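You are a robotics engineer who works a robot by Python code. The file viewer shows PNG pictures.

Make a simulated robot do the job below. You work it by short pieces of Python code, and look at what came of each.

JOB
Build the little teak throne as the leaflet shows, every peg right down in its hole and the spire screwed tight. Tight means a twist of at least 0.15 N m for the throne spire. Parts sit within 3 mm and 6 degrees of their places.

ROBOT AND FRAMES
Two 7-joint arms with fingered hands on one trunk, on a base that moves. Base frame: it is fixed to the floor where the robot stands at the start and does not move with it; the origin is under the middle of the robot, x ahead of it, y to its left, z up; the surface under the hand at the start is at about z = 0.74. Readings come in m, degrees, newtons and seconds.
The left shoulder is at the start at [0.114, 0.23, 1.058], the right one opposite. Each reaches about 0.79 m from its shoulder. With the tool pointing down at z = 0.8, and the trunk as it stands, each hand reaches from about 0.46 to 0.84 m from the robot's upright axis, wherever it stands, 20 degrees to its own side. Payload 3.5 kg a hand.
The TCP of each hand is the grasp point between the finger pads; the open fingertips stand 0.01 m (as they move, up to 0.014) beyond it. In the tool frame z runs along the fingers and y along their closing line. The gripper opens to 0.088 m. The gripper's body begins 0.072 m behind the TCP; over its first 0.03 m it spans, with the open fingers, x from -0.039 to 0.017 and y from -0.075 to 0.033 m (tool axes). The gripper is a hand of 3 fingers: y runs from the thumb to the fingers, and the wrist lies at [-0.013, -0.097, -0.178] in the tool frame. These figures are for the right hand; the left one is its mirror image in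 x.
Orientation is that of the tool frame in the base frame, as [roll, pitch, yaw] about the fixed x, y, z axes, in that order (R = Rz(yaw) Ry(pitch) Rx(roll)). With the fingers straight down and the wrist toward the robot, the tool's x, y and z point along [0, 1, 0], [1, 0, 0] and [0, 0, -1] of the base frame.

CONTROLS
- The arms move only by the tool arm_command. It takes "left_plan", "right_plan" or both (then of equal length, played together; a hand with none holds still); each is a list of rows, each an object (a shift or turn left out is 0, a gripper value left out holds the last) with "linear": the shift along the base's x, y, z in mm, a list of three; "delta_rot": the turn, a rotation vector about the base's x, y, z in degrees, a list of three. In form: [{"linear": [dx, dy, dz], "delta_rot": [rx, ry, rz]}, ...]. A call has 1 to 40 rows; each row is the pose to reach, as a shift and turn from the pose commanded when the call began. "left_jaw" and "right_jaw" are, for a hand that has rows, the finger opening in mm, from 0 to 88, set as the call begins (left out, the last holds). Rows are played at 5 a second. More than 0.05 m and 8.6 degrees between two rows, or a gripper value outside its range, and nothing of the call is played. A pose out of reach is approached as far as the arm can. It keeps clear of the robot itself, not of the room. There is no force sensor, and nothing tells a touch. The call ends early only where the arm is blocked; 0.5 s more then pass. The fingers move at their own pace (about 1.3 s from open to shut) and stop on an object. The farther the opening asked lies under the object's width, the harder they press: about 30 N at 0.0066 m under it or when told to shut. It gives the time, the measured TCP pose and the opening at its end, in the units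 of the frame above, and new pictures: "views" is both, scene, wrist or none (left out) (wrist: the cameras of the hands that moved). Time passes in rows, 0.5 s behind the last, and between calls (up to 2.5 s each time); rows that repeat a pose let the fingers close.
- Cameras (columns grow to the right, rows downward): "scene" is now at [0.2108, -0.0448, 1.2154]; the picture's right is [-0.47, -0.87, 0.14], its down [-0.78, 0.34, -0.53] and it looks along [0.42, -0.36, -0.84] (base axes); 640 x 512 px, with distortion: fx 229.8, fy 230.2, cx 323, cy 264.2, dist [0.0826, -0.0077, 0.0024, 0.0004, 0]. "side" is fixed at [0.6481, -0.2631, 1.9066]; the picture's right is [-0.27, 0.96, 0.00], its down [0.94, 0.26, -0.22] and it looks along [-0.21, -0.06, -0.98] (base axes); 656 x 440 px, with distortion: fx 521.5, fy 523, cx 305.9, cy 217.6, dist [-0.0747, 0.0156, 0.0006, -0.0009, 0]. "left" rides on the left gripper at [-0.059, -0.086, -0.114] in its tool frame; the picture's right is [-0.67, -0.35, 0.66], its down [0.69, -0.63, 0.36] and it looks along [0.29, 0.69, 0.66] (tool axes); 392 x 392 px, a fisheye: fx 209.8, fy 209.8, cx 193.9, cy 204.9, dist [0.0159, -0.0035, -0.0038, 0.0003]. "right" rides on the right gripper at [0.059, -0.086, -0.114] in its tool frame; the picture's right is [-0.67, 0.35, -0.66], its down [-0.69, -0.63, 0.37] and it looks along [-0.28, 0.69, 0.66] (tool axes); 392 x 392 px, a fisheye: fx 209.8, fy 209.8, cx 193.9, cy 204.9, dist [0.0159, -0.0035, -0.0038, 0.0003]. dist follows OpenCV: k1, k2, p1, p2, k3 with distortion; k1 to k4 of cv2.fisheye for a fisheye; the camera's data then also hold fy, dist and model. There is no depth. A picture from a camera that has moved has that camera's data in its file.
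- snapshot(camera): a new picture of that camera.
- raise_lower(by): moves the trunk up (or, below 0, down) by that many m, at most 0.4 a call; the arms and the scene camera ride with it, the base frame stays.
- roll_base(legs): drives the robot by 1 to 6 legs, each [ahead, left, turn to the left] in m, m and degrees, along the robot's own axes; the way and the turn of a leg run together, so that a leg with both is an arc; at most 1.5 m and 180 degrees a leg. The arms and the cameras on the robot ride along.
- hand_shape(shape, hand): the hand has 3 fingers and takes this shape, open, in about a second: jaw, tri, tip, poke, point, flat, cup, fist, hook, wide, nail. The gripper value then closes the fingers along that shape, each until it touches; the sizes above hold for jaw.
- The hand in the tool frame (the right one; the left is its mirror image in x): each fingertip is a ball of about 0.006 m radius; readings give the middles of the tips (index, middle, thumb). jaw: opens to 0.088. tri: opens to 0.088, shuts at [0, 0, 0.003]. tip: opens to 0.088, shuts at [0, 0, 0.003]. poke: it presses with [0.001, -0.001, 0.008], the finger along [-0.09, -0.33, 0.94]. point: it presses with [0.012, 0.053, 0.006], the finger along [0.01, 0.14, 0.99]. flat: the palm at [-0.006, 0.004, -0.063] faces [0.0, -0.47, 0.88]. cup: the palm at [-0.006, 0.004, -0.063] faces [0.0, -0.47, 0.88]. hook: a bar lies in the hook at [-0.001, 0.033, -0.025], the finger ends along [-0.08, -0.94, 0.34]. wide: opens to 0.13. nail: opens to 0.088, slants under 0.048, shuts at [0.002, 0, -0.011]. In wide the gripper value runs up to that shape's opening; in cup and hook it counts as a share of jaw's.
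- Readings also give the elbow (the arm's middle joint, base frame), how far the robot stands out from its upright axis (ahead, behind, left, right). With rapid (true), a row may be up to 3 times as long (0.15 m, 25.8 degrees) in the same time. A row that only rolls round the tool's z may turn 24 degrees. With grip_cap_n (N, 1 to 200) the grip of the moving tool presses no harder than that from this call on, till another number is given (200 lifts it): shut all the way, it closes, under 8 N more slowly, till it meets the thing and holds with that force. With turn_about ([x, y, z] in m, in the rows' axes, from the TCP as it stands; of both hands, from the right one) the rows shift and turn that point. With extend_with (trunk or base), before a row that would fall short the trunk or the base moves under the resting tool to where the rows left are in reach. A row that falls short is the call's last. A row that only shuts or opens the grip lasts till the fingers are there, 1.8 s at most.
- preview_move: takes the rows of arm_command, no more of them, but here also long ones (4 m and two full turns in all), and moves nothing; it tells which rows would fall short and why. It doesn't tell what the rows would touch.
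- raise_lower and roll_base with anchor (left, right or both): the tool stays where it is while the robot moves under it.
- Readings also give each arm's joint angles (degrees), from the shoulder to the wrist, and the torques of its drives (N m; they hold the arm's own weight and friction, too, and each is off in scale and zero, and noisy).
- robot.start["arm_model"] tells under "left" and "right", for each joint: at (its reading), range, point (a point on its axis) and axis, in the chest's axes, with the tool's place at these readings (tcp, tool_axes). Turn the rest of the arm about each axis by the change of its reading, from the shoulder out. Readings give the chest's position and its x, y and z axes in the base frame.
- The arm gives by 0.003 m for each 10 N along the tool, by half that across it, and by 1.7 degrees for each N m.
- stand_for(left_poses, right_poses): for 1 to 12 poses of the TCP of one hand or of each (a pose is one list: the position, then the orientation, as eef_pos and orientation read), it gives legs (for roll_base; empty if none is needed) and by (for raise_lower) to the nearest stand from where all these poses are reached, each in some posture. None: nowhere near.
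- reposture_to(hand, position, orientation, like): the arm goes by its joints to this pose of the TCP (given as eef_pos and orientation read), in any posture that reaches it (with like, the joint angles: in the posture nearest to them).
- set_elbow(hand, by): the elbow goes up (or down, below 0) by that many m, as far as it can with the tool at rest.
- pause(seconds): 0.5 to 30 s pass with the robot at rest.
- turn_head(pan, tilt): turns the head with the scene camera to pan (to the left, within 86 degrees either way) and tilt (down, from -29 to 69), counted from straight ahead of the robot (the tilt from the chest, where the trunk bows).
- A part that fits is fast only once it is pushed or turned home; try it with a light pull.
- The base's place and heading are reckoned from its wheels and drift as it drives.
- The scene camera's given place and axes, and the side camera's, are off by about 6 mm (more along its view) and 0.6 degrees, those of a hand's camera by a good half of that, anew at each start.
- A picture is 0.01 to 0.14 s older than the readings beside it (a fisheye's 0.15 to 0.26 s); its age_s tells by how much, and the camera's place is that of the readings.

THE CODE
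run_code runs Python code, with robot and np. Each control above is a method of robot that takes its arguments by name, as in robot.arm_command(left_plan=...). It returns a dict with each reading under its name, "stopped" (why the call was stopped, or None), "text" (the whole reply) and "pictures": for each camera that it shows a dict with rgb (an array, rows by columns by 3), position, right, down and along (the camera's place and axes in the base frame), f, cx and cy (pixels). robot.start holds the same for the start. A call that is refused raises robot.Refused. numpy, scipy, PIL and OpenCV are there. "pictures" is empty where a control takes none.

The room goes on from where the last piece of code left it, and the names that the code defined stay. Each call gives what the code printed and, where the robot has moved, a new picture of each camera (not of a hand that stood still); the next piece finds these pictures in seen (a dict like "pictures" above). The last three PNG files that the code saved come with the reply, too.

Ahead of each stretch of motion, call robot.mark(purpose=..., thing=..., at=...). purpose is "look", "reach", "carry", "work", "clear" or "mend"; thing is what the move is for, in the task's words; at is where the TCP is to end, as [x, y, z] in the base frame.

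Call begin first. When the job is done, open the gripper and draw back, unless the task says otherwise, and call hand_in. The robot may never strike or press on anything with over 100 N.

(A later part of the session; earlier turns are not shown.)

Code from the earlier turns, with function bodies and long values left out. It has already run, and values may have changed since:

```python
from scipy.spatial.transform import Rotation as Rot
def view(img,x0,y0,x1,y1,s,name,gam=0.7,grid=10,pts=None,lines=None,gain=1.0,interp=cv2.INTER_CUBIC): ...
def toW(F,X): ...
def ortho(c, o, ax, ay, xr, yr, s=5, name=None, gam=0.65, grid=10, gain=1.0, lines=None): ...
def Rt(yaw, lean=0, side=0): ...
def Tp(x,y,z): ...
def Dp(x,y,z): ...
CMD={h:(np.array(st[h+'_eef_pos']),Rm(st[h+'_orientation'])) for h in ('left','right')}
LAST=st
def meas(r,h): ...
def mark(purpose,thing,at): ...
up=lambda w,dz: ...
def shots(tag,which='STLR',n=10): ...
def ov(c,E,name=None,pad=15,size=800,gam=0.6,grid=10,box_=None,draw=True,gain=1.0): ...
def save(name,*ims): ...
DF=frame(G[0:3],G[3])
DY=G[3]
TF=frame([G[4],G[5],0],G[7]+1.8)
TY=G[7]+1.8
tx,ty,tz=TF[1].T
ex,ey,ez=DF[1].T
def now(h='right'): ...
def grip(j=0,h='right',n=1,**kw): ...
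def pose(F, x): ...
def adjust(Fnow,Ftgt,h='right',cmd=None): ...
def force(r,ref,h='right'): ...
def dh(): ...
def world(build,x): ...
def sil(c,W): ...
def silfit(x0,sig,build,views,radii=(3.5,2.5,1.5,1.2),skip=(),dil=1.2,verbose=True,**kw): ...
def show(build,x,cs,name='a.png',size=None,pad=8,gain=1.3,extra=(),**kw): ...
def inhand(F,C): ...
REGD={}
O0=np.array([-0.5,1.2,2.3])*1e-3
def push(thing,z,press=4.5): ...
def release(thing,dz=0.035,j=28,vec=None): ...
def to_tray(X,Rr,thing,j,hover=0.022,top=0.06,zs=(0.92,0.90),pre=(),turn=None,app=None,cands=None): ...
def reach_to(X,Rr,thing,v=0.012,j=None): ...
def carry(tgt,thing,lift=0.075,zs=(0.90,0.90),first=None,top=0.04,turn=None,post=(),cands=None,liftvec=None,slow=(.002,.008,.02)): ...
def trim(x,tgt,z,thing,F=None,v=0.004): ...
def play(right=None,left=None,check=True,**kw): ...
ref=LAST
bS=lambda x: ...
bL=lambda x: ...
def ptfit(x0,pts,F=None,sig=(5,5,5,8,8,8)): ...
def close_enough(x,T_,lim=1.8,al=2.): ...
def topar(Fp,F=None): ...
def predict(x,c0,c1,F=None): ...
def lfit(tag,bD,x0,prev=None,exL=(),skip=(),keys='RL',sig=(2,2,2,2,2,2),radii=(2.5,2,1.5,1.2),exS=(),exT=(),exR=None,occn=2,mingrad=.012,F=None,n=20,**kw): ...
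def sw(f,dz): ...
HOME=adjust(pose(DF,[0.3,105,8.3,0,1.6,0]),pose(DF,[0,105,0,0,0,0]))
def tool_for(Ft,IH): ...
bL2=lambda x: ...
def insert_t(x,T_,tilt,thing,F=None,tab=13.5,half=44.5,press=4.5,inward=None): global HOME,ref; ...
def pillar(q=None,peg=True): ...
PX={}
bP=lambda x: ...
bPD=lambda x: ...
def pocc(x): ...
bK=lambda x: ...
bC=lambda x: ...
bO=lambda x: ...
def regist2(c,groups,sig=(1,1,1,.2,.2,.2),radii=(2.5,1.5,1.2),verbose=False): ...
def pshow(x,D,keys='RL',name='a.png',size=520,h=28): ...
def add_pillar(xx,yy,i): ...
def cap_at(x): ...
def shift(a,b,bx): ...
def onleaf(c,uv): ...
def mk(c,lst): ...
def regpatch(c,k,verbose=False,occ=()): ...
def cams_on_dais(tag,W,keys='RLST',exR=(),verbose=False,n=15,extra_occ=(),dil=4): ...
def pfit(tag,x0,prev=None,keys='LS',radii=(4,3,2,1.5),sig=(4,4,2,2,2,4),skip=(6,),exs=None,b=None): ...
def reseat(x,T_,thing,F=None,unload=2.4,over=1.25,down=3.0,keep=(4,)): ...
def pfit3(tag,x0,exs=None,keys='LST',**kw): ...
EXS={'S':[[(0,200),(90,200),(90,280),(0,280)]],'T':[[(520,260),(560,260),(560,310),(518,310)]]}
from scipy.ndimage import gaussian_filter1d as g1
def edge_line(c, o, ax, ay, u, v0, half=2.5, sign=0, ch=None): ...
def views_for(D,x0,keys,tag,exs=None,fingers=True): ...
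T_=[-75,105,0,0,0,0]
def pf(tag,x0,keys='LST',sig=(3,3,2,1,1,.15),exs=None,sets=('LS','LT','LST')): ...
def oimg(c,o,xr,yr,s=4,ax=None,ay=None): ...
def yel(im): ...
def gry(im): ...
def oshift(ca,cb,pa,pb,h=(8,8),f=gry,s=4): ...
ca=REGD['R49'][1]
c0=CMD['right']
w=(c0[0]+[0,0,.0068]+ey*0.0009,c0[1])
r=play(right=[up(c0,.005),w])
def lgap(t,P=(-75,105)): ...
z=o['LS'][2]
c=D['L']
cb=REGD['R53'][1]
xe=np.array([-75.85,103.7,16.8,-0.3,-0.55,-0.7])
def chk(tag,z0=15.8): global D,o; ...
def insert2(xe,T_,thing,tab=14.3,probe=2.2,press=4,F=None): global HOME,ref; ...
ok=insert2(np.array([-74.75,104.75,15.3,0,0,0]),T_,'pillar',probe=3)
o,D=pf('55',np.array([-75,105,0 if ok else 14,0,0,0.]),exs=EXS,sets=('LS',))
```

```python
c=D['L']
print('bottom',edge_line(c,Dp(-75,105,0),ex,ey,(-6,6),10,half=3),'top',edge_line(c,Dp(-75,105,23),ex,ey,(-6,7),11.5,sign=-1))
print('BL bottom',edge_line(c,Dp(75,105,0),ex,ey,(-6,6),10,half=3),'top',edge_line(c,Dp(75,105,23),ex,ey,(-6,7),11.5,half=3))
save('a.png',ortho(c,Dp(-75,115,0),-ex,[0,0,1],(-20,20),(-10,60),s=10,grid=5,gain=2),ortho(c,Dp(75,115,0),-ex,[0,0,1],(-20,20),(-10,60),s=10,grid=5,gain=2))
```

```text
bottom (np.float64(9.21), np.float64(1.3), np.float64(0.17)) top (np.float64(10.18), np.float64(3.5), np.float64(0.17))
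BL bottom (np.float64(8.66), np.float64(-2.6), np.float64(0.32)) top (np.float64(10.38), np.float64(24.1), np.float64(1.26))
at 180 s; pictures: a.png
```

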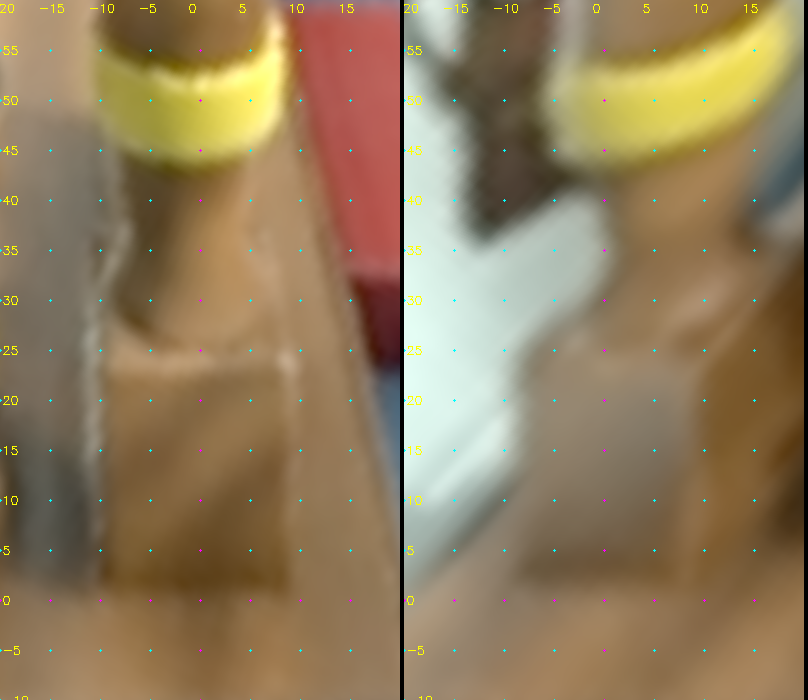

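```python
release('pillar',0.052,j=34); add_pillar(-75,105,1)
print(PX)
C=shots('56','STLR',10)
Lc=regpatch(C['L'],'L',True); Sc=regpatch(C['S'],'S',True)
E=[(e,(0,255,255)) for e in dh()[:4]]
save('a.png',ov(Lc,E,box_=(130,0,392,200),size=1000,gain=1.4,grid=20))
save('b.png',ov(Sc,E,box_=(200,210,310,340),size=700,gain=1.6,draw=False),ov(C['T'],E,box_=(350,200,520,370),size=800,gain=1.6,draw=False))
```

```text
t=182.2 right pos [0.4753 0.1192 0.9734] err [-0.5  2.1  4. ] rot [-0.02 -0.07 -0.17] w 33.0 tq [11.57, 6.34, 4.8, -3.06, -0.5, -0.21, -0.02] stop None
{0: array([  -7.9391, -271.4797,  762.118 ,    0.346 ,   -0.4764,   -0.1549,   20.0059,   22.8851,   10.452 ,   41.5007,   50.2447,    8.7641,    5.4138,
        121.2059,    8.3926,  131.4638,  148.6096,   18.8748,    3.4757,  172.6652]), 1: array([  31.032 , -270.4325,  762.7655,    0.7118,   -0.1002,    0.1366,   20.2722,   23.3708,   10.7372,   42.6117,   50.7921,    8.6889,    5.2364,
        120.3179,    8.631 ,  130.8504,  147.6051,   18.9544,    3.4982,  172.2482]), 2: array([  71.5168, -271.7067,  762.5247,    0.1407,   -0.4069,   -1.1816,   20.4676,   22.6382,   10.4089,   42.8439,   48.313 ,    8.7212,    5.3281,
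        120.6017,    8.604 ,  131.2816,  148.2033,   19.1213,    3.4879,  173.1312]), 3: array([ 110.6202, -271.1342,  763.0438,    0.3266,   -0.0117,    1.7843,   20.1691,   26.1248,   10.5699,   41.5279,   48.918 ,    8.5563,    5.4125,
        120.3498,    8.5278,  130.8436,  148.8173,   19.0825,    3.5162,  172.6832])}
L 8 [ 0.18 -0.25  1.77 -0.16  0.16 -0.04] 0.07
S 13 [-0.66 -0.28  0.58  0.02 -0.02  0.07] 0.05
at 182 s; pictures: scene, right, side, a.png, b.png
```

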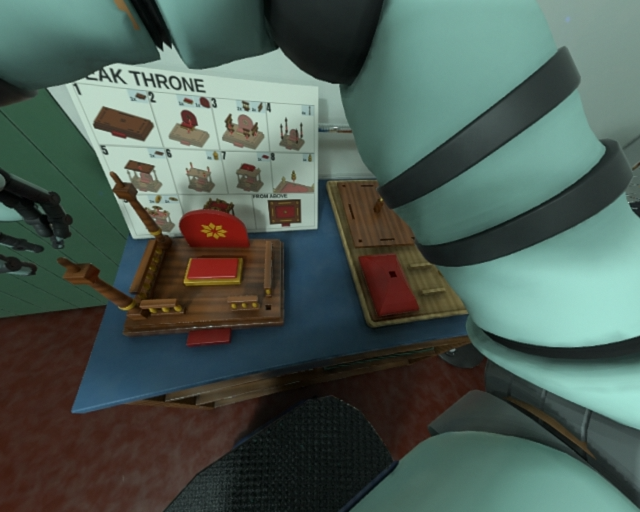

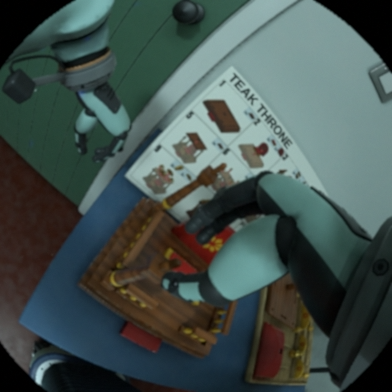

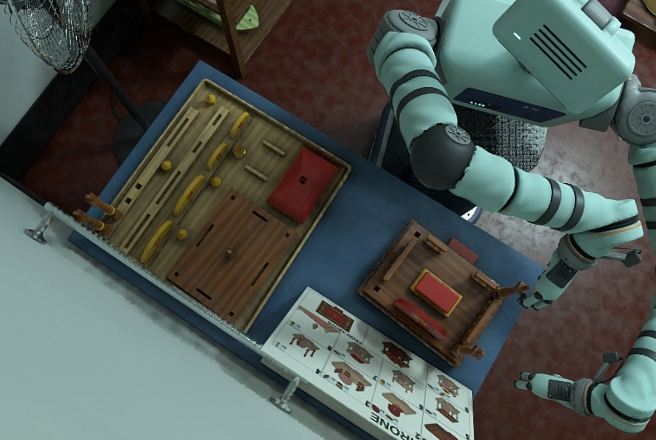

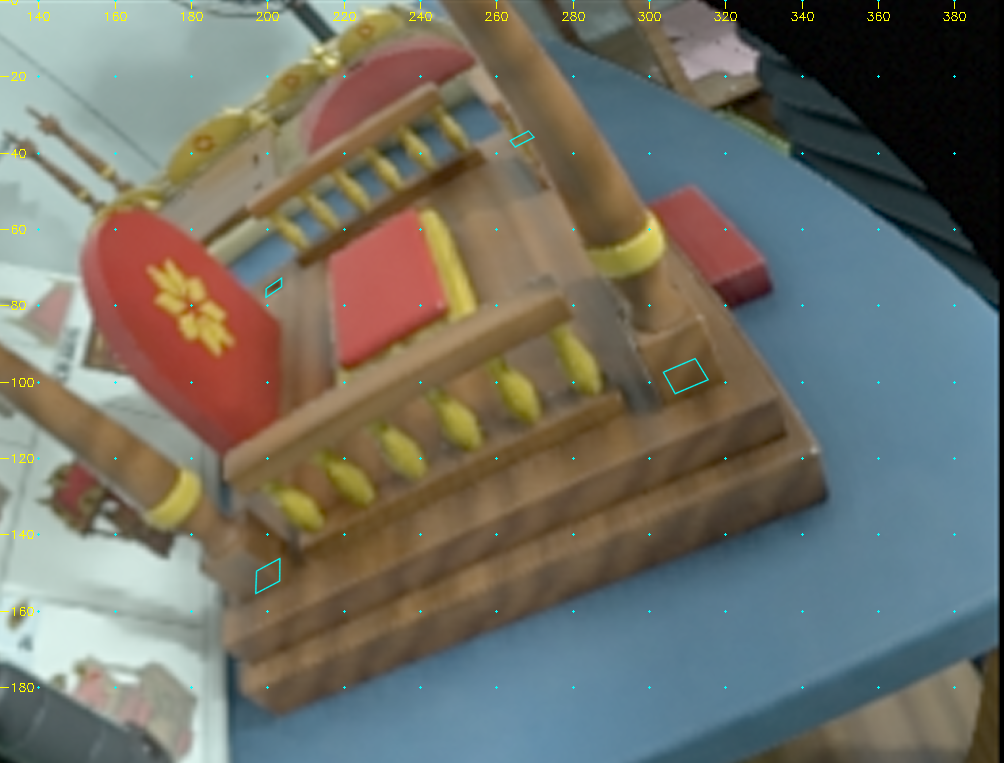

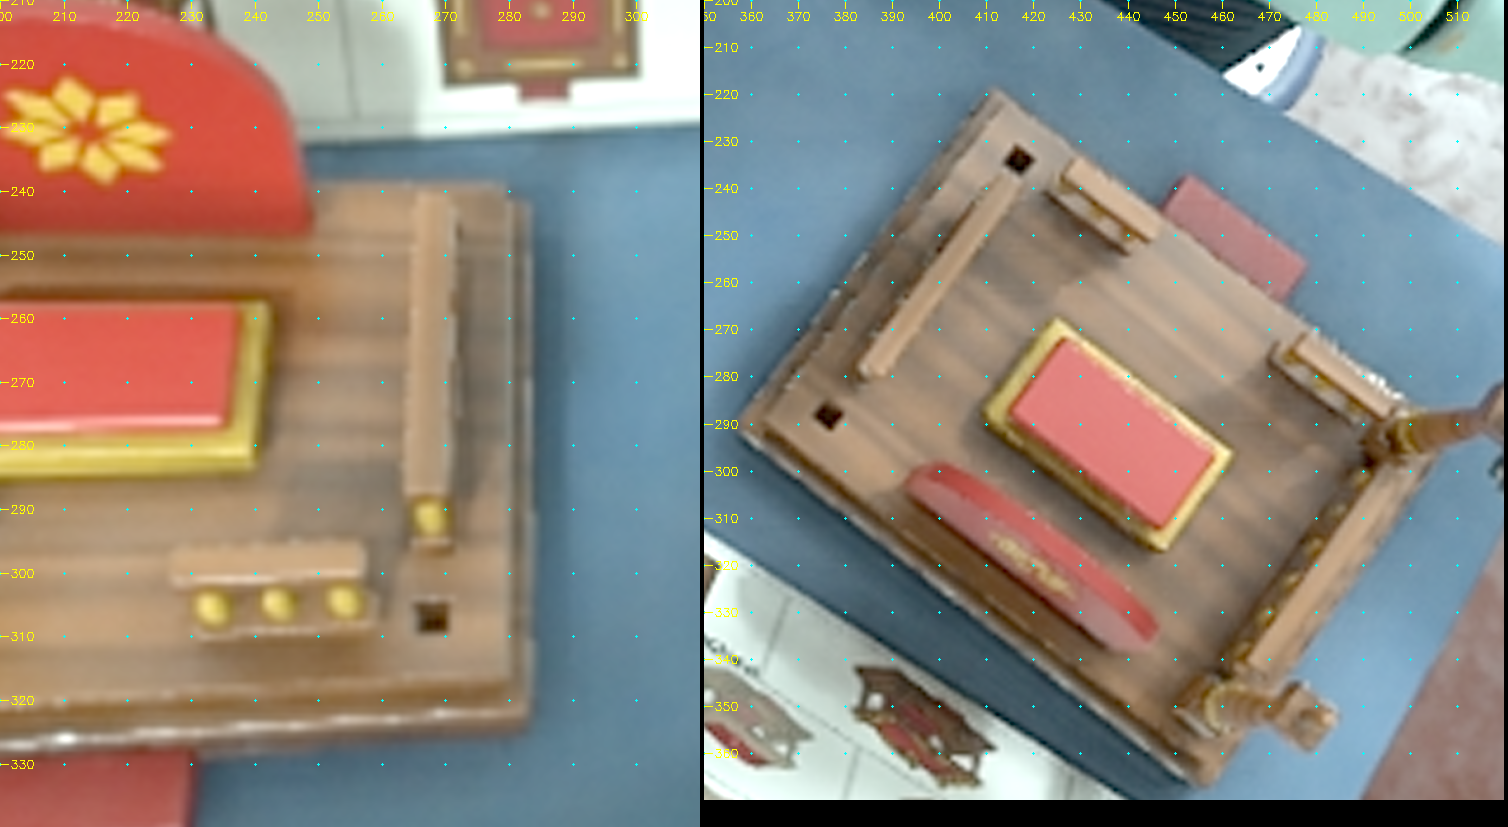

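```python
X3=Tp(71.5+2,-271.7-1.5,905.5); R3=Rt(TY-90,0,15)
pre=[(CMD['right'][0]+np.array([0.0,-0.05,0.03]),CMD['right'][1])]
r=to_tray(X3,R3,'pillar',34,hover=0.045,top=0.075,zs=(1.005,1.0),pre=pre)
C=shots('57','RST',15)
x3=PX[2][:6].copy()
show(bP,x3,[C['R']],size=900,extra=sil(C['R'],world(bP,PX[3][:6])))
```

```text
t=188.2 right pos [ 0.526  -0.7418  0.9498] err [1.  1.4 1.6] rot [ 0.15  0.16 -0.11] w 33.1 tq [8.93, 0.34, 4.1, -2.55, -0.41, 0.01, 0.03] stop None
25 [117.1, 93.1, -117.1, 51.7, 104.4, -84.1, 121.7]
at 188 s; pictures: scene, right, side, a.png
```

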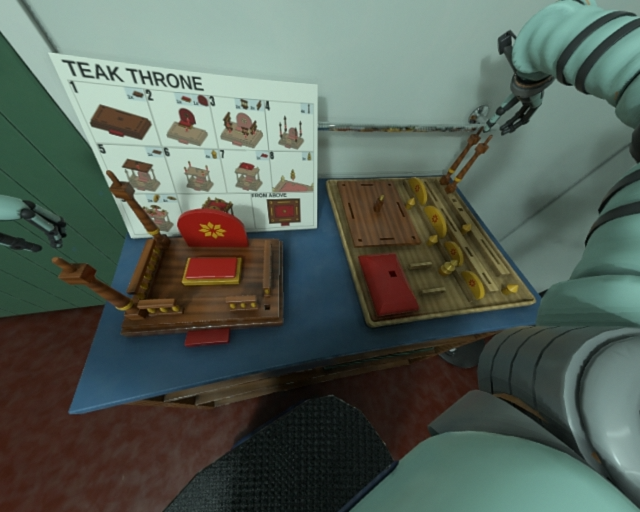

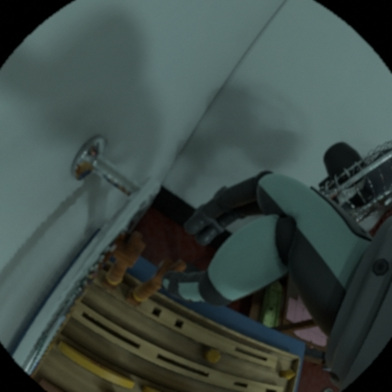

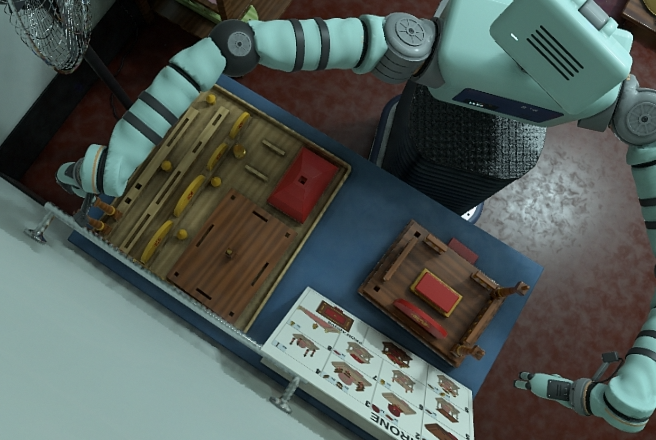

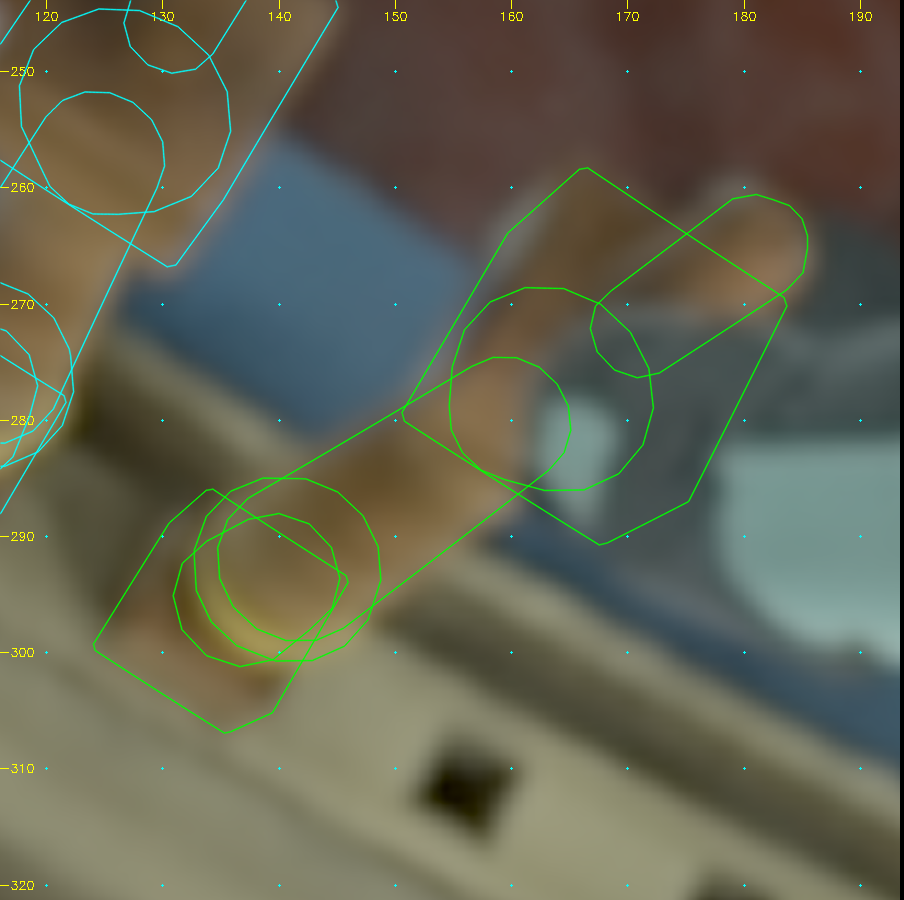

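```python
c=C['R']
x3=silfit(PX[2][:6],[2,2,.3,.5,.5,1],bP,[(c,[[(160,268),(200,268),(200,305),(160,295)]])],radii=(2.5,1.5,1.2),skip=(6,7),mingrad=.012)
x4=silfit(PX[3][:6],[2,2,.3,.5,.5,1],bP,[(c,[])],radii=(2.5,1.5,1.2),skip=(6,7),mingrad=.012)
print(cap_at(x3),cap_at(x4),cap_at(PX[2][:6]),cap_at(PX[3][:6]))
cp=cap_at(x3)
X3=Tp(cp[0]+1.2,cp[1]-1.5,905.5)
reach_to(X3,R3,'pillar')
C=shots('58','RS',15)
show(bP,x3,[C['R']],size=700,extra=sil(C['R'],world(bP,x4)))
print(np.array(inhand((toW(pose(TF,x3),[0,0,.1397]),np.eye(3)),C)[0])*1000)
```

```text
fit [  71.08 -271.71  762.49    0.1    -0.67   -1.7 ]
fit [ 109.65 -271.32  763.1     0.26    0.11    2.1 ]
[  69.4588 -271.9236  902.1782] [ 109.9354 -271.9533  902.7972] [  70.5211 -272.0395  902.2207] [ 110.604  -271.9308  902.7415]
t=189.9 right pos [ 0.5204 -0.7406  0.9068] err [-1.2  1.8  3.4] rot [ 0.15  0.16 -0.11] w 33.1 tq [8.26, 1.03, 4.2, -3.05, -0.39, 0.07, -0.04] stop None
tcp tray [  70.2 -272.6  904.7]
[-1.3113 -0.7025  2.2471]
at 190 s; pictures: scene, right, side, a.png
```

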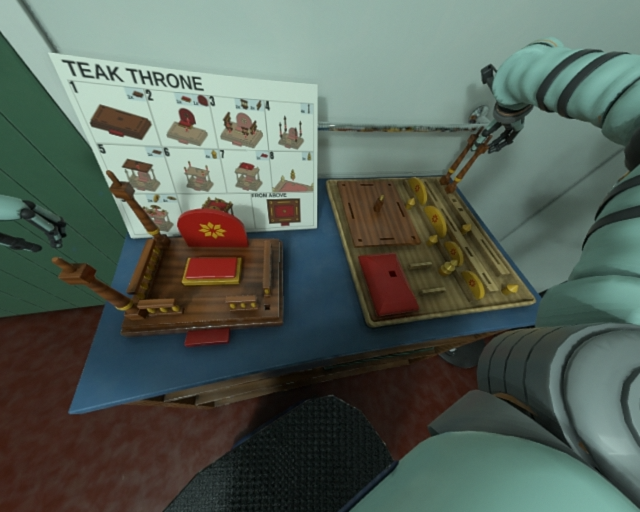

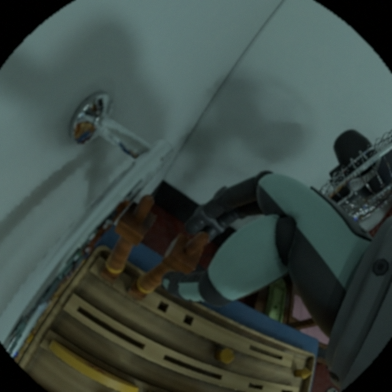

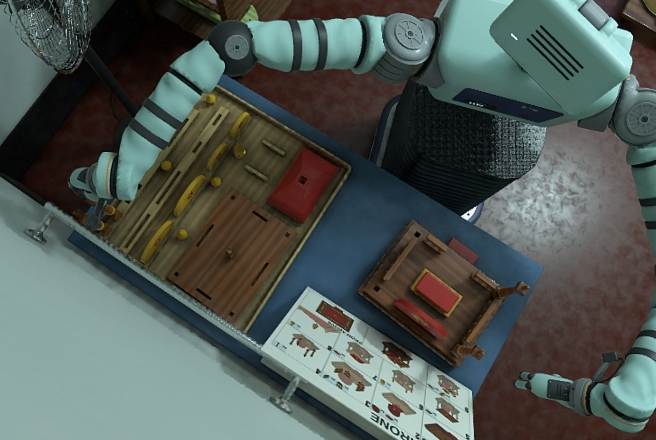

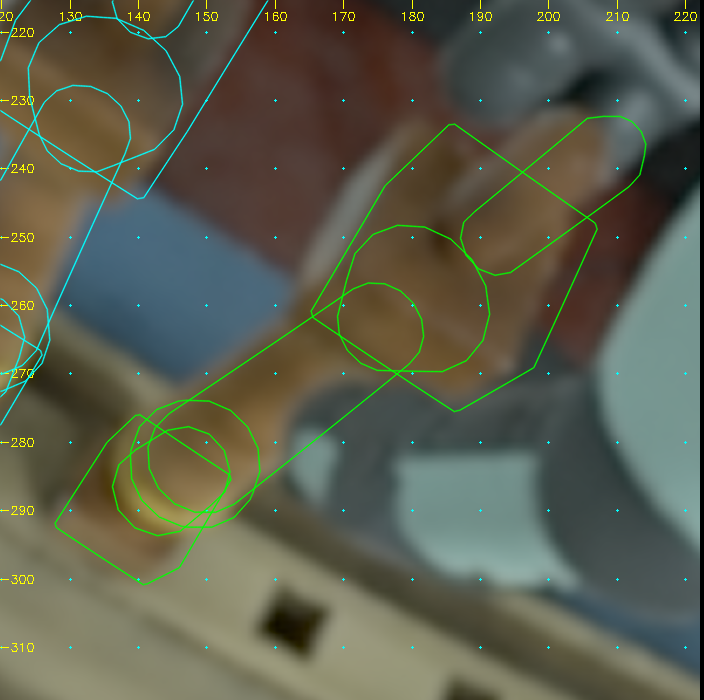

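```python
c=C['R']
x3b=silfit(x3+[2.5,0,0,0,0,0],[3,3,.3,.3,.3,1],bP,[(c,[[(160,270),(215,270),(215,305),(160,295)],[(195,215),(225,215),(225,245),(208,245)]])],radii=(3.5,2.5,1.5,1.2),skip=(6,7),mingrad=.012)
print(np.array(inhand((toW(pose(TF,x3b),[0,0,.1397]),np.eye(3)),C)[0])*1000, LAST['right_fingertips'])
show(bP,x3b,[c],size=600)
```

```text
fit [  73.46 -270.71  762.48    0.     -0.2    -0.51]
[ 2.088  -1.9009  3.145 ] [[0.0046, 0.0233, 0.0032], [-0.0089, 0.0233, 0.0036], [0.0005, -0.0232, 0.0027]]
at 190 s; pictures: a.png
```

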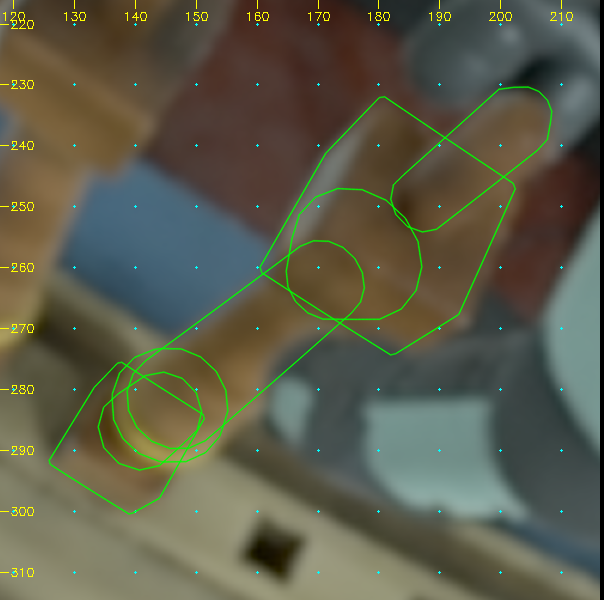

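```python
c0=CMD['right']; w=(c0[0]+c0[1][:,0]*0.0037-[0,0,.001],c0[1]); mark('reach','pillar',w[0]); play(right=[w])
grip(0,grip_cap_n=20)
C=shots('59','R',15); c=C['R']
x3c=silfit(x3b,[3,3,.3,.5,.5,1],bP,[(c,[[(168,262),(215,262),(215,305),(165,295)],[(190,215),(225,215),(225,250),(205,250)]])],radii=(3.5,2.5,1.5,1.2),skip=(6,7),mingrad=.012)
IH=inhand(pose(TF,x3c),C); print(np.array(inhand((toW(pose(TF,x3c),[0,0,.1397]),np.eye(3)),C)[0])*1000)
show(bP,x3c,[c],size=600)
tgt=tool_for(pose(DF,[75,-105,30,0,0,90]),IH); print(tgt, Rot.from_matrix(Rt(DY).T@tgt[1]).as_rotvec(degrees=True))
```

```text
t=190.5 right pos [ 0.5239 -0.7425  0.9042] err [-1.1  1.   0.8] rot [ 0.09  0.29 -0.04] w 33.1 tq [8.42, 1.4, 4.03, -2.96, -0.46, 0.11, 0.0] stop None
t=191.8 right pos [ 0.5239 -0.7427  0.9041] err [-1.1  0.8  0.7] rot [ 0.09  0.29 -0.04] w 16.8 tq [8.96, 1.71, 4.11, -2.48, -0.49, 0.03, 0.04] stop None
tips [[5.0, 13.4, 3.3], [-9.0, 13.0, 3.2], [0.4, -14.3, 2.1]]
fit [  71.21 -270.99  762.49    0.39   -0.     -0.17]
[-1.6196 -0.0308  1.9804]
(array([ 0.527 , -0.1356,  0.9525]), array([[ 0.3724,  0.9224,  0.1024],
       [ 0.893 , -0.3862,  0.2311],
       [ 0.2528,  0.0054, -0.9675]])) [-0.2826 14.6411 -0.2384]
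at 192 s; pictures: scene, right, side, a.png
```

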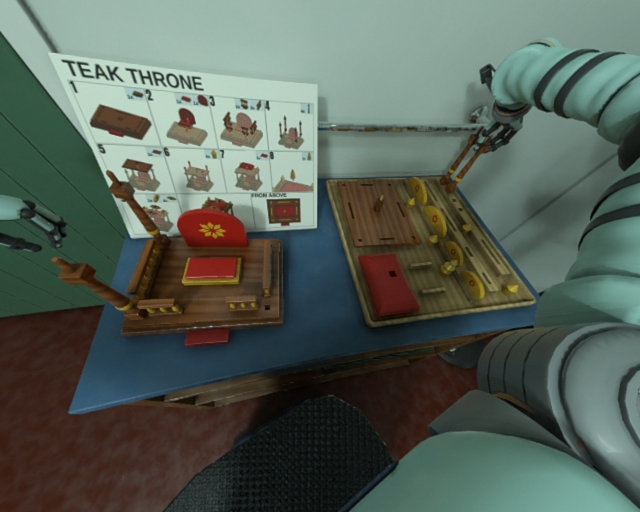

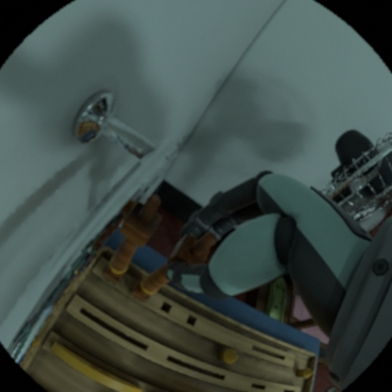

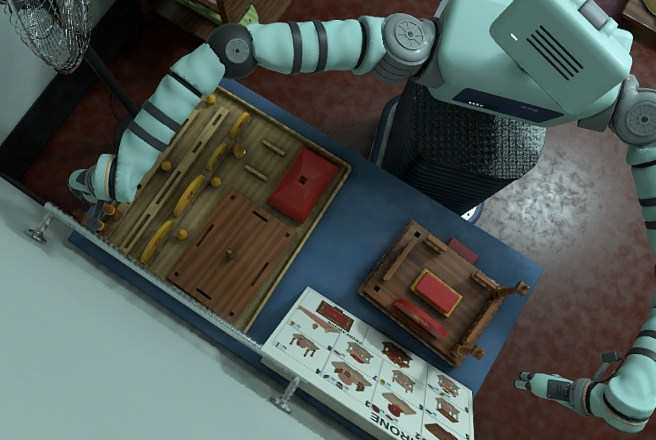

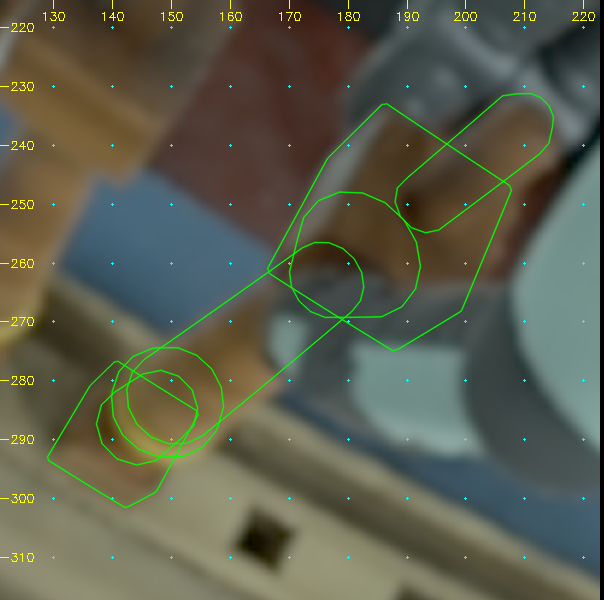

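```python
T_=[75,-105,0,0,0,0]
tgt=tool_for(pose(DF,[75,-105,22,0,0,90]),IH); tgt=(tgt[0]-O0,tgt[1])
carry(tgt,'pillar',lift=0.08,zs=(0.995,1.005),top=0.058,liftvec=np.array([0,0,.085])-tx*0.006)
x0=np.array([75,-105,22,0,0,0.])
D=cams_on_dais('60',pocc(x0),keys='RLST',dil=4,n=20,verbose=True)
show(bPD,x0,[D[k] for k in 'RL'],name='a.png',size=750,extra=dh()[:4])
show(bPD,x0,[D[k] for k in 'ST'],name='b.png',size=750,extra=dh()[:4])
```

```text
t=197.1 right pos [ 0.5264 -0.1343  0.9461] err [-1.1  2.5  3.9] rot [ 0.14  0.17 -0.  ] w 14.3 tq [11.07, 1.81, 5.27, -2.11, -0.46, -0.02, -0.01] stop None
24 [125.4, 72.1, -93.8, 127.9, 95.0, -88.6, 141.8] [[5.0, 13.4, 3.3], [-8.3, 14.0, 3.0], [0.1, -12.9, 1.5]]
fit [-0.34 -0.71 -0.09 -0.19 -0.08 -0.32] 
 sd [0.64 0.64 0.38 0.13 0.13 0.12] [(6, 0.44), (118, 0.43), (125, 0.28), (18, 0.37)]
L 10 [ 0.1   1.7   1.63 -0.06  0.05 -0.14] 0.08
S 12 [-0.79 -0.54  0.19  0.07 -0.05  0.07] 0.07
at 197 s; pictures: scene, right, side, a.png, b.png
```

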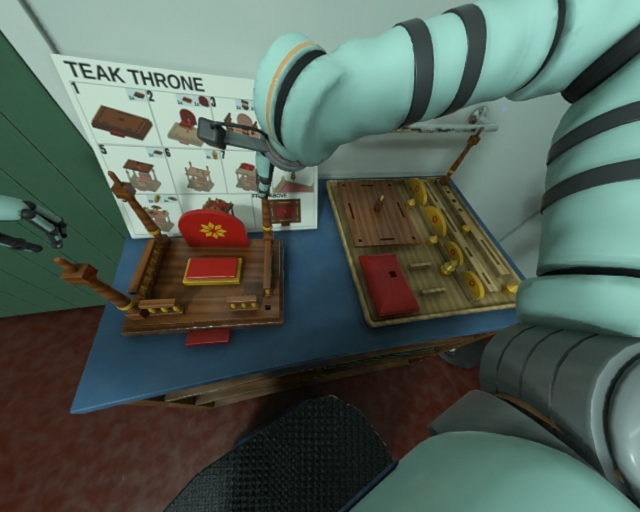

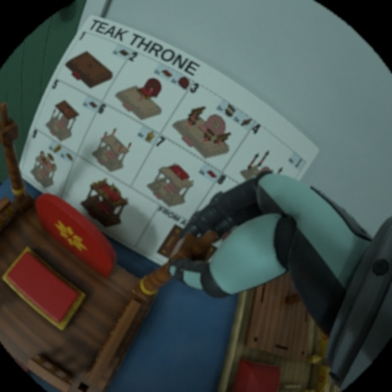

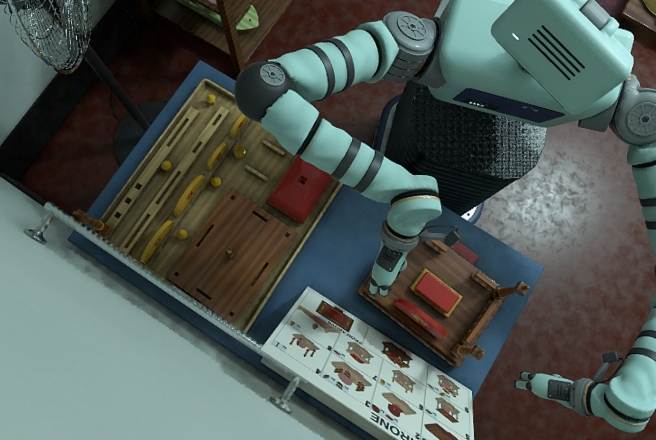

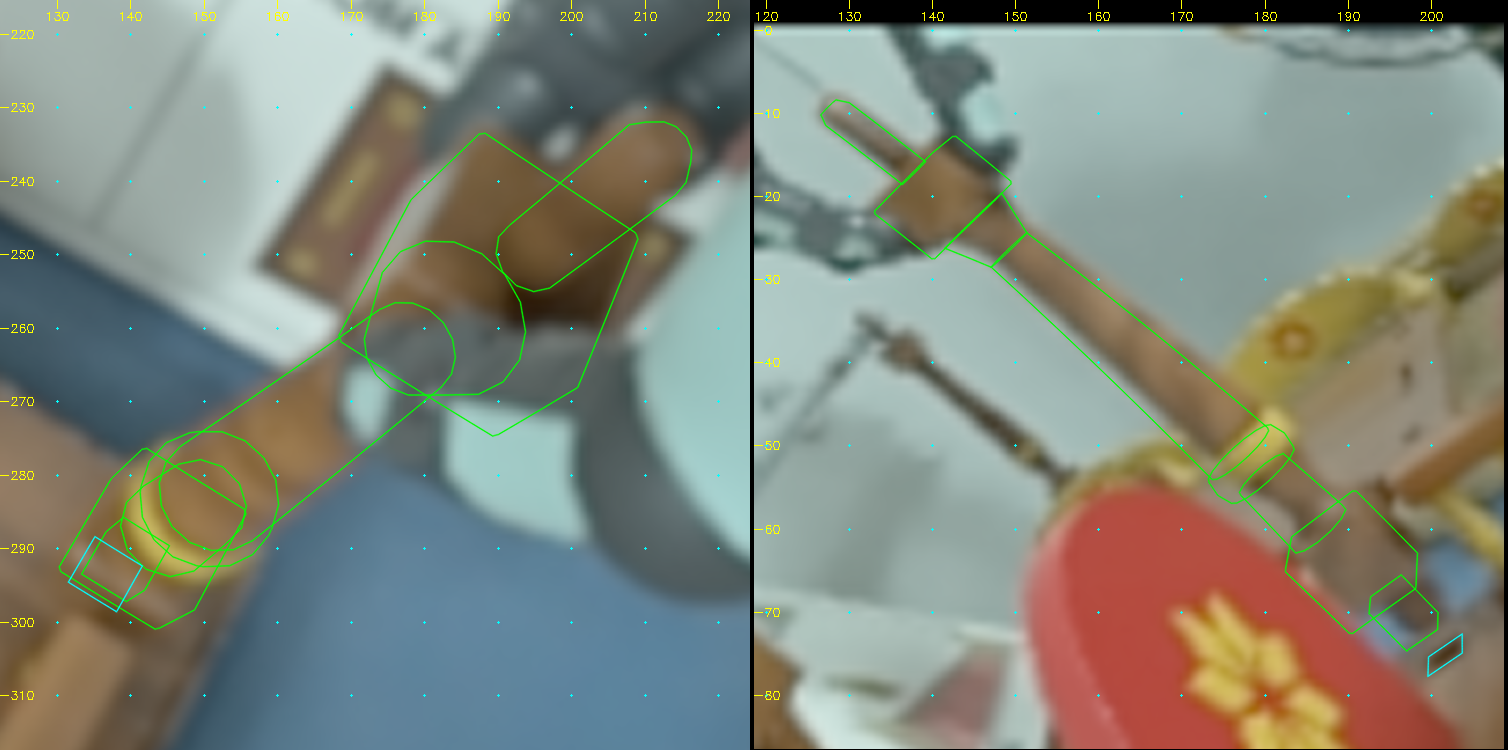

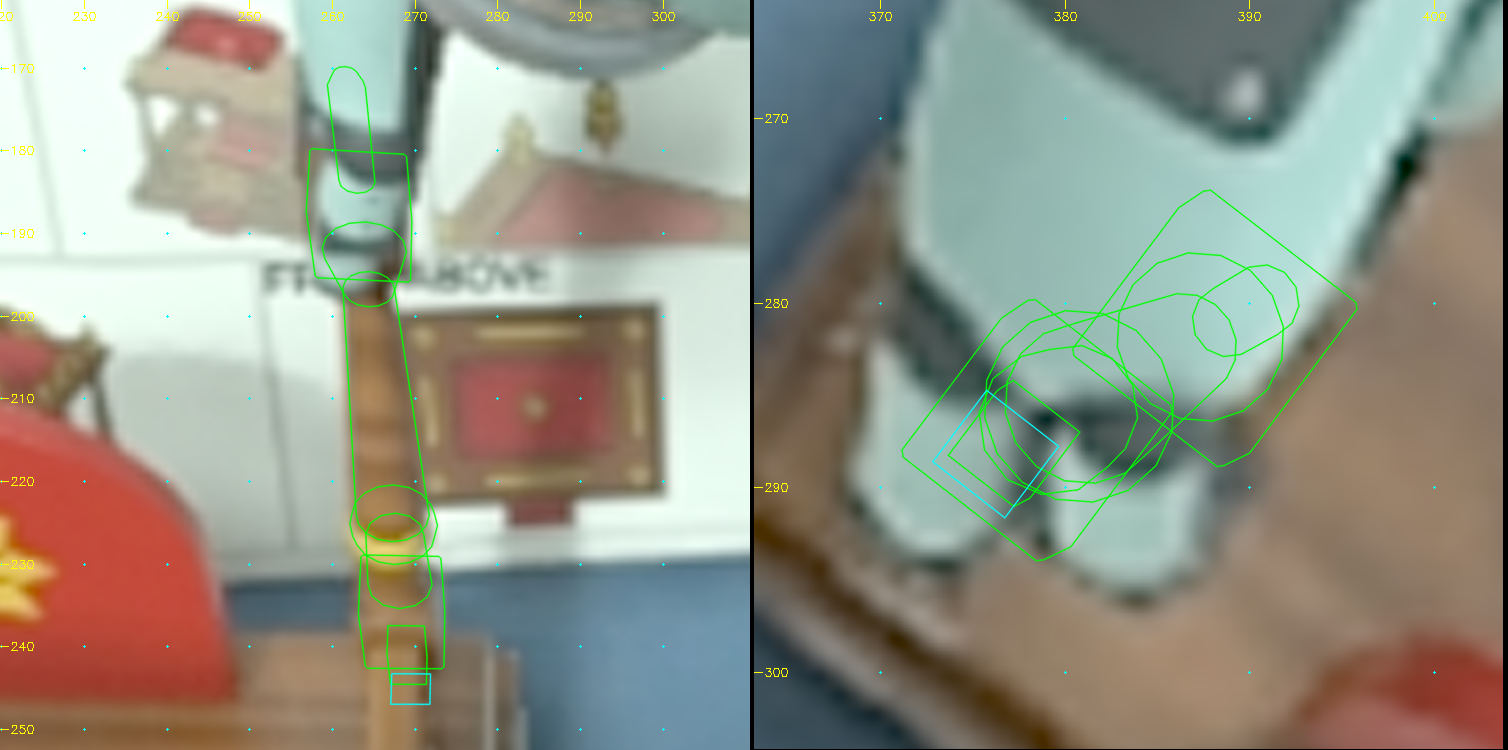

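```python
def hole_off(c,P,z=0,h=9):
    im=oimg(c,Dp(*P,z),(-h,h),(-h,h),s=4); g=im.mean(2); bg=np.percentile(g,70); w=np.clip(bg*.8-g,0,None)**1.0
    u=np.arange(-h,h,.25); return np.round([(w.sum(0)*u).sum()/w.sum(),(w.sum(1)*u).sum()/w.sum()],2)
print('L BR',hole_off(D['L'],(75,-105)),'S FR',hole_off(D['S'],(-75,-105)),'R FR',hole_off(D['R'],(-75,-105)),'T FR',hole_off(D['T'],(-75,-105)))
for keys in ('LS','LR','LSR'):
    print(keys,end=' '); xx=silfit(x0+[-1.5,1,1.5,0,0,0],[3,3,3,1,1,.3],bPD,views_for(D,x0,keys,'60',{'S':[[(255,170),(275,170),(275,199),(255,199)]]}),radii=(2.5,1.5,1.2),mingrad=.012,skip=(6,))
show(bPD,xx,[D[k] for k in 'RLS'],name='a.png',size=520,extra=dh()[:4])
z=xx[2]
save('b.png',ortho(D['R'],Dp(75,-105,z+23),ex,ey,(-30,20),(-25,25),s=10,grid=5,gain=2),ortho(D['R'],Dp(75,-105,z+148.3),ex,ey,(-25,25),(-25,25),s=10,grid=5,gain=2),ortho(D['L'],Dp(75,-105,0),ex,[0,0,1],(-20,20),(-8,55),s=8,grid=5,gain=2))
```

```text
L BR [-0.39 -0.35] S FR [-0.53  0.21] R FR [-2.28 -1.33] T FR [0.35 3.18]
LS fit [  71.24 -103.39   24.19    0.85    1.13    0.05]
LR fit [  71.76 -105.31   23.89   -0.79    0.64    0.01]
LSR fit [  71.66 -104.97   23.84   -0.61    0.7     0.  ]
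at 197 s; pictures: a.png, b.png
```

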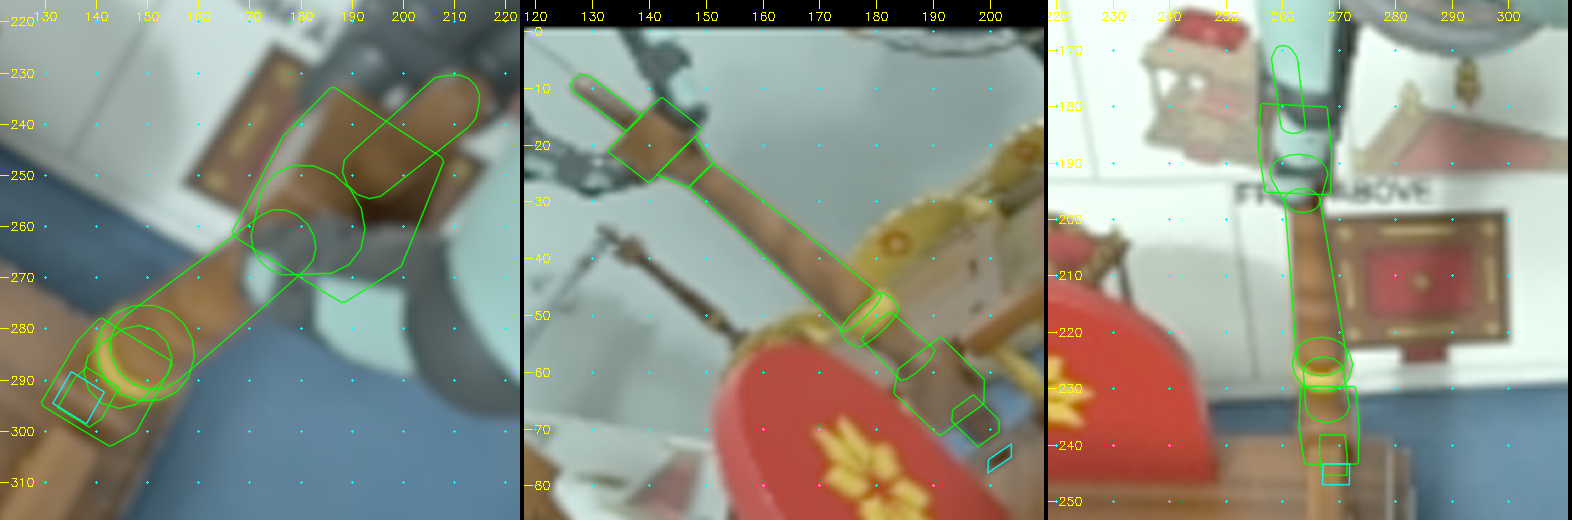

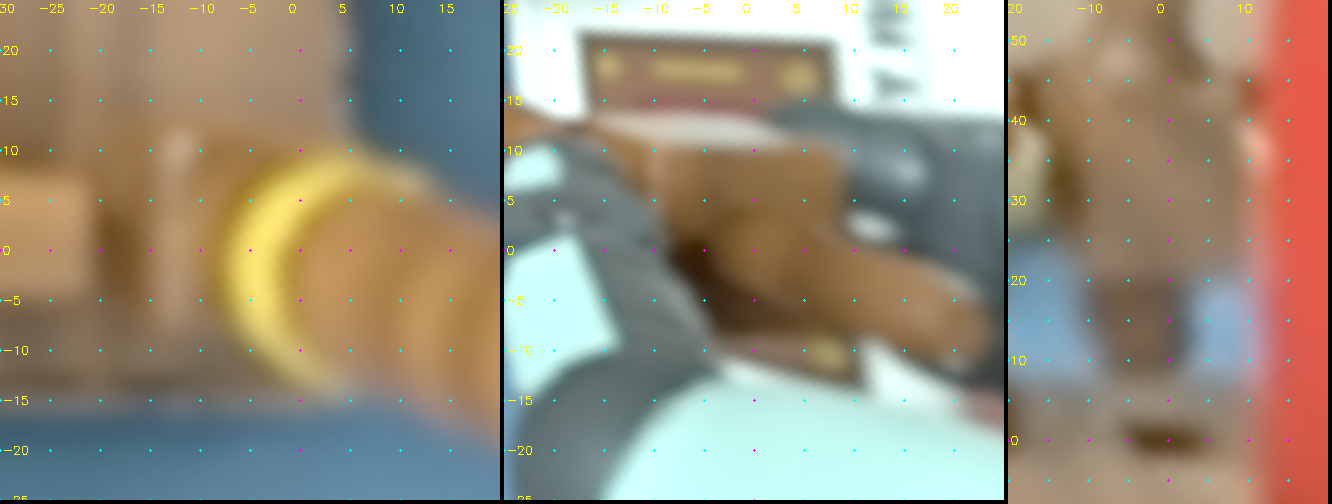

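```python
c=D['R']
print('cap +y edge',edge_line(c,Dp(75,-105,z+148.3),ex,ey,(-7,6),10.5,sign=1))
print('cap +x edge',edge_line(c,Dp(75,-105,z+148.3),ey,-ex,(3,9),-9.5,half=2))
def ridge(c,o,ax,ay,u,v0,half=2.5):
    from scipy.ndimage import map_coordinates as mc
    us=np.linspace(u[0],u[1],15); vs=np.arange(v0-half,v0+half,.05); im=np.sqrt(np.asarray(c.img,np.float32)[...,2]); out=[]
    for uu in us:
        m=c.proj(np.array(o)+uu*np.array(ax)/1000+vs[:,None]*np.array(ay)/1000); out.append(vs[np.argmax(g1(mc(im,[m[:,1],m[:,0]],order=3),6,mode='nearest'))])
    a,b=np.polyfit(us,out,1); return round(b,2),round(np.degrees(np.arctan(a)),1),round(np.std(out-(a*us+b)),2)
print('base ridge',ridge(c,Dp(75,-105,z+23),ey,-ex,(-6,9),12.3))
print('rail side',edge_line(c,Dp(0,-105,48),ex,ey,(-40,45),-5,half=4,sign=1))
save('a.png',ortho(D['S'],Dp(71.5,-105,0),-ey,[0,0,1],(-30,30),(10,130),s=7,grid=5,gain=1.6),ortho(c,Dp(0,-105,48),ex,ey,(-80,90),(-40,40),s=6,grid=10,gain=2))
```

```text
cap +y edge (np.float64(10.12), np.float64(-3.5), np.float64(0.09))
cap +x edge (np.float64(-8.77), np.float64(-6.7), np.float64(1.04))
base ridge (np.float64(12.57), np.float64(0.0), np.float64(0.08))
rail side (np.float64(-4.49), np.float64(-0.7), np.float64(0.5))
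at 197 s; pictures: a.png
```

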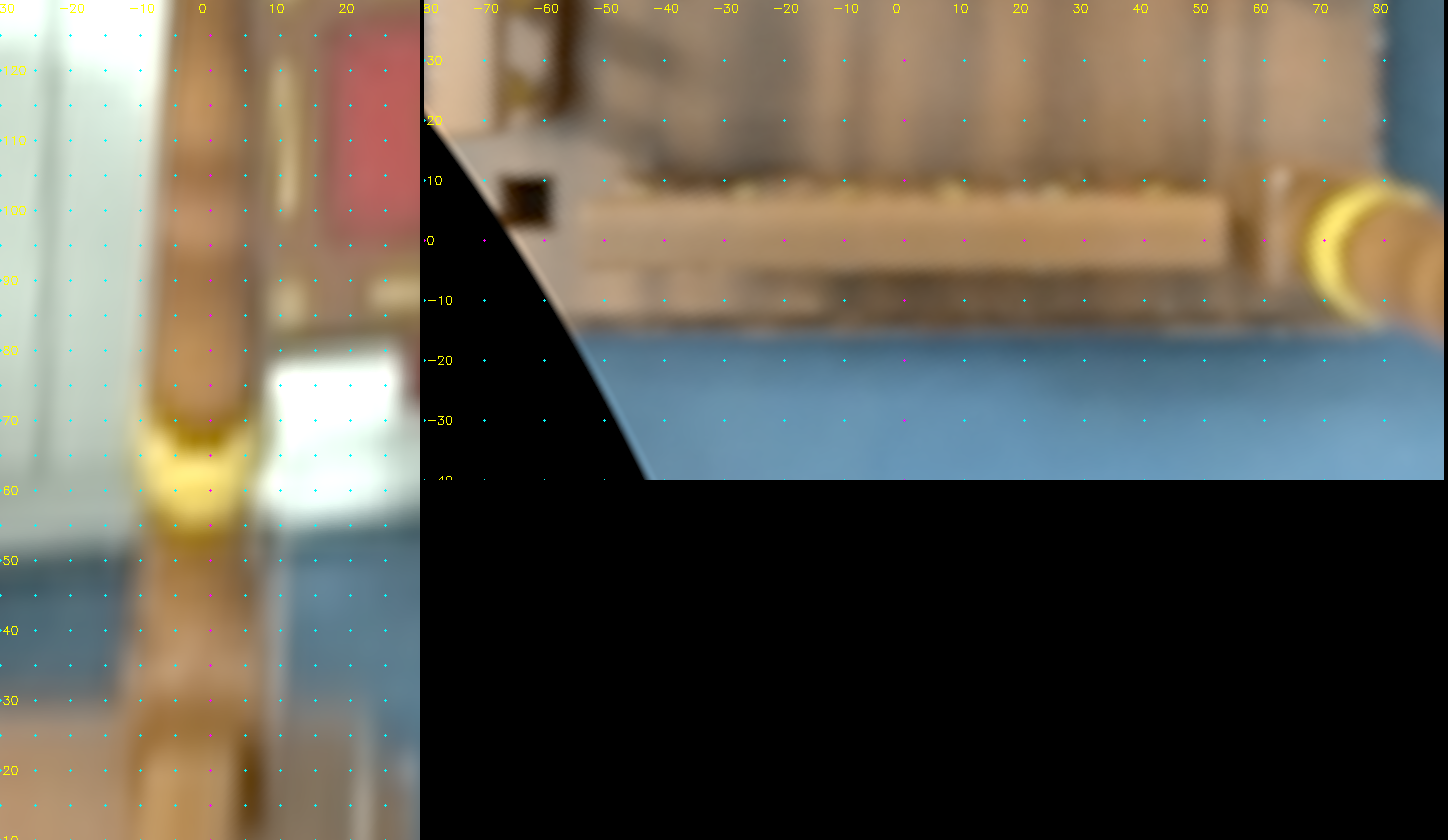

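```python
xe=np.array([71.9,-104.0,23.8,0.35,0.9,-2.0])
trim(xe,T_,17,'pillar')
def chk3(tag,z0=17):
    global D
    x0=np.array(T_,float)+[0,0,z0,0,0,0]
    D=cams_on_dais(tag,pocc(x0),keys='RLST',dil=4,n=25)
    print('L BR',hole_off(D['L'],(75,-105)),'S FR',hole_off(D['S'],(-75,-105)),now()[0])
    for keys in ('LS','LR'):
        print(keys,end=' '); xx=silfit(x0,[3,3,3,1,1,.3],bPD,views_for(D,x0,keys,tag,{'S':[[(255,170),(275,170),(275,201),(255,201)]]}),radii=(2.5,1.5,1.2),mingrad=.012,skip=(6,))
    z=xx[2]; c=D['R']
    print('cap +y edge',edge_line(c,Dp(75,-105,z+148.3),ex,ey,(-7,6),10.5,sign=1),'base ridge',ridge(c,Dp(75,-105,z+23),ey,-ex,(-6,9),9.5),'rail side',edge_line(c,Dp(0,-105,48),ex,ey,(10,50),-5,half=4,sign=1))
    save('b.png',ortho(D['R'],Dp(75,-105,z+23),ex,ey,(-30,20),(-25,25),s=10,grid=5,gain=2),ortho(D['S'],Dp(75,-105,0),-ey,[0,0,1],(-25,25),(5,70),s=8,grid=5,gain=1.6),ortho(D['L'],Dp(75,-105,0),ex,[0,0,1],(-20,20),(-8,55),s=8,grid=5,gain=2))
chk3('61')
```

```text
t=199.2 right pos [ 0.5279 -0.1347  0.9392] err [-0.4  2.5  3.7] rot [ 0.07 -0.19 -0.33] w 14.3 tq [10.52, 2.26, 5.38, -1.85, -0.48, -0.06, -0.03] stop None
L BR [ 1.22 -2.45] S FR [-0.37  0.23] [ 0.5292 -0.1348  0.9375]
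LS fit [  75.4  -104.58   16.54    0.89    0.03    0.04]
LR fit [  75.32 -105.14   16.15   -0.56   -0.35    0.02]
cap +y edge (np.float64(9.92), np.float64(-2.0), np.float64(0.07)) base ridge (np.float64(9.37), np.float64(1.7), np.float64(0.13)) rail side (np.float64(-4.73), np.float64(0.1), np.float64(0.13))
at 199 s; pictures: scene, right, side, b.png
```

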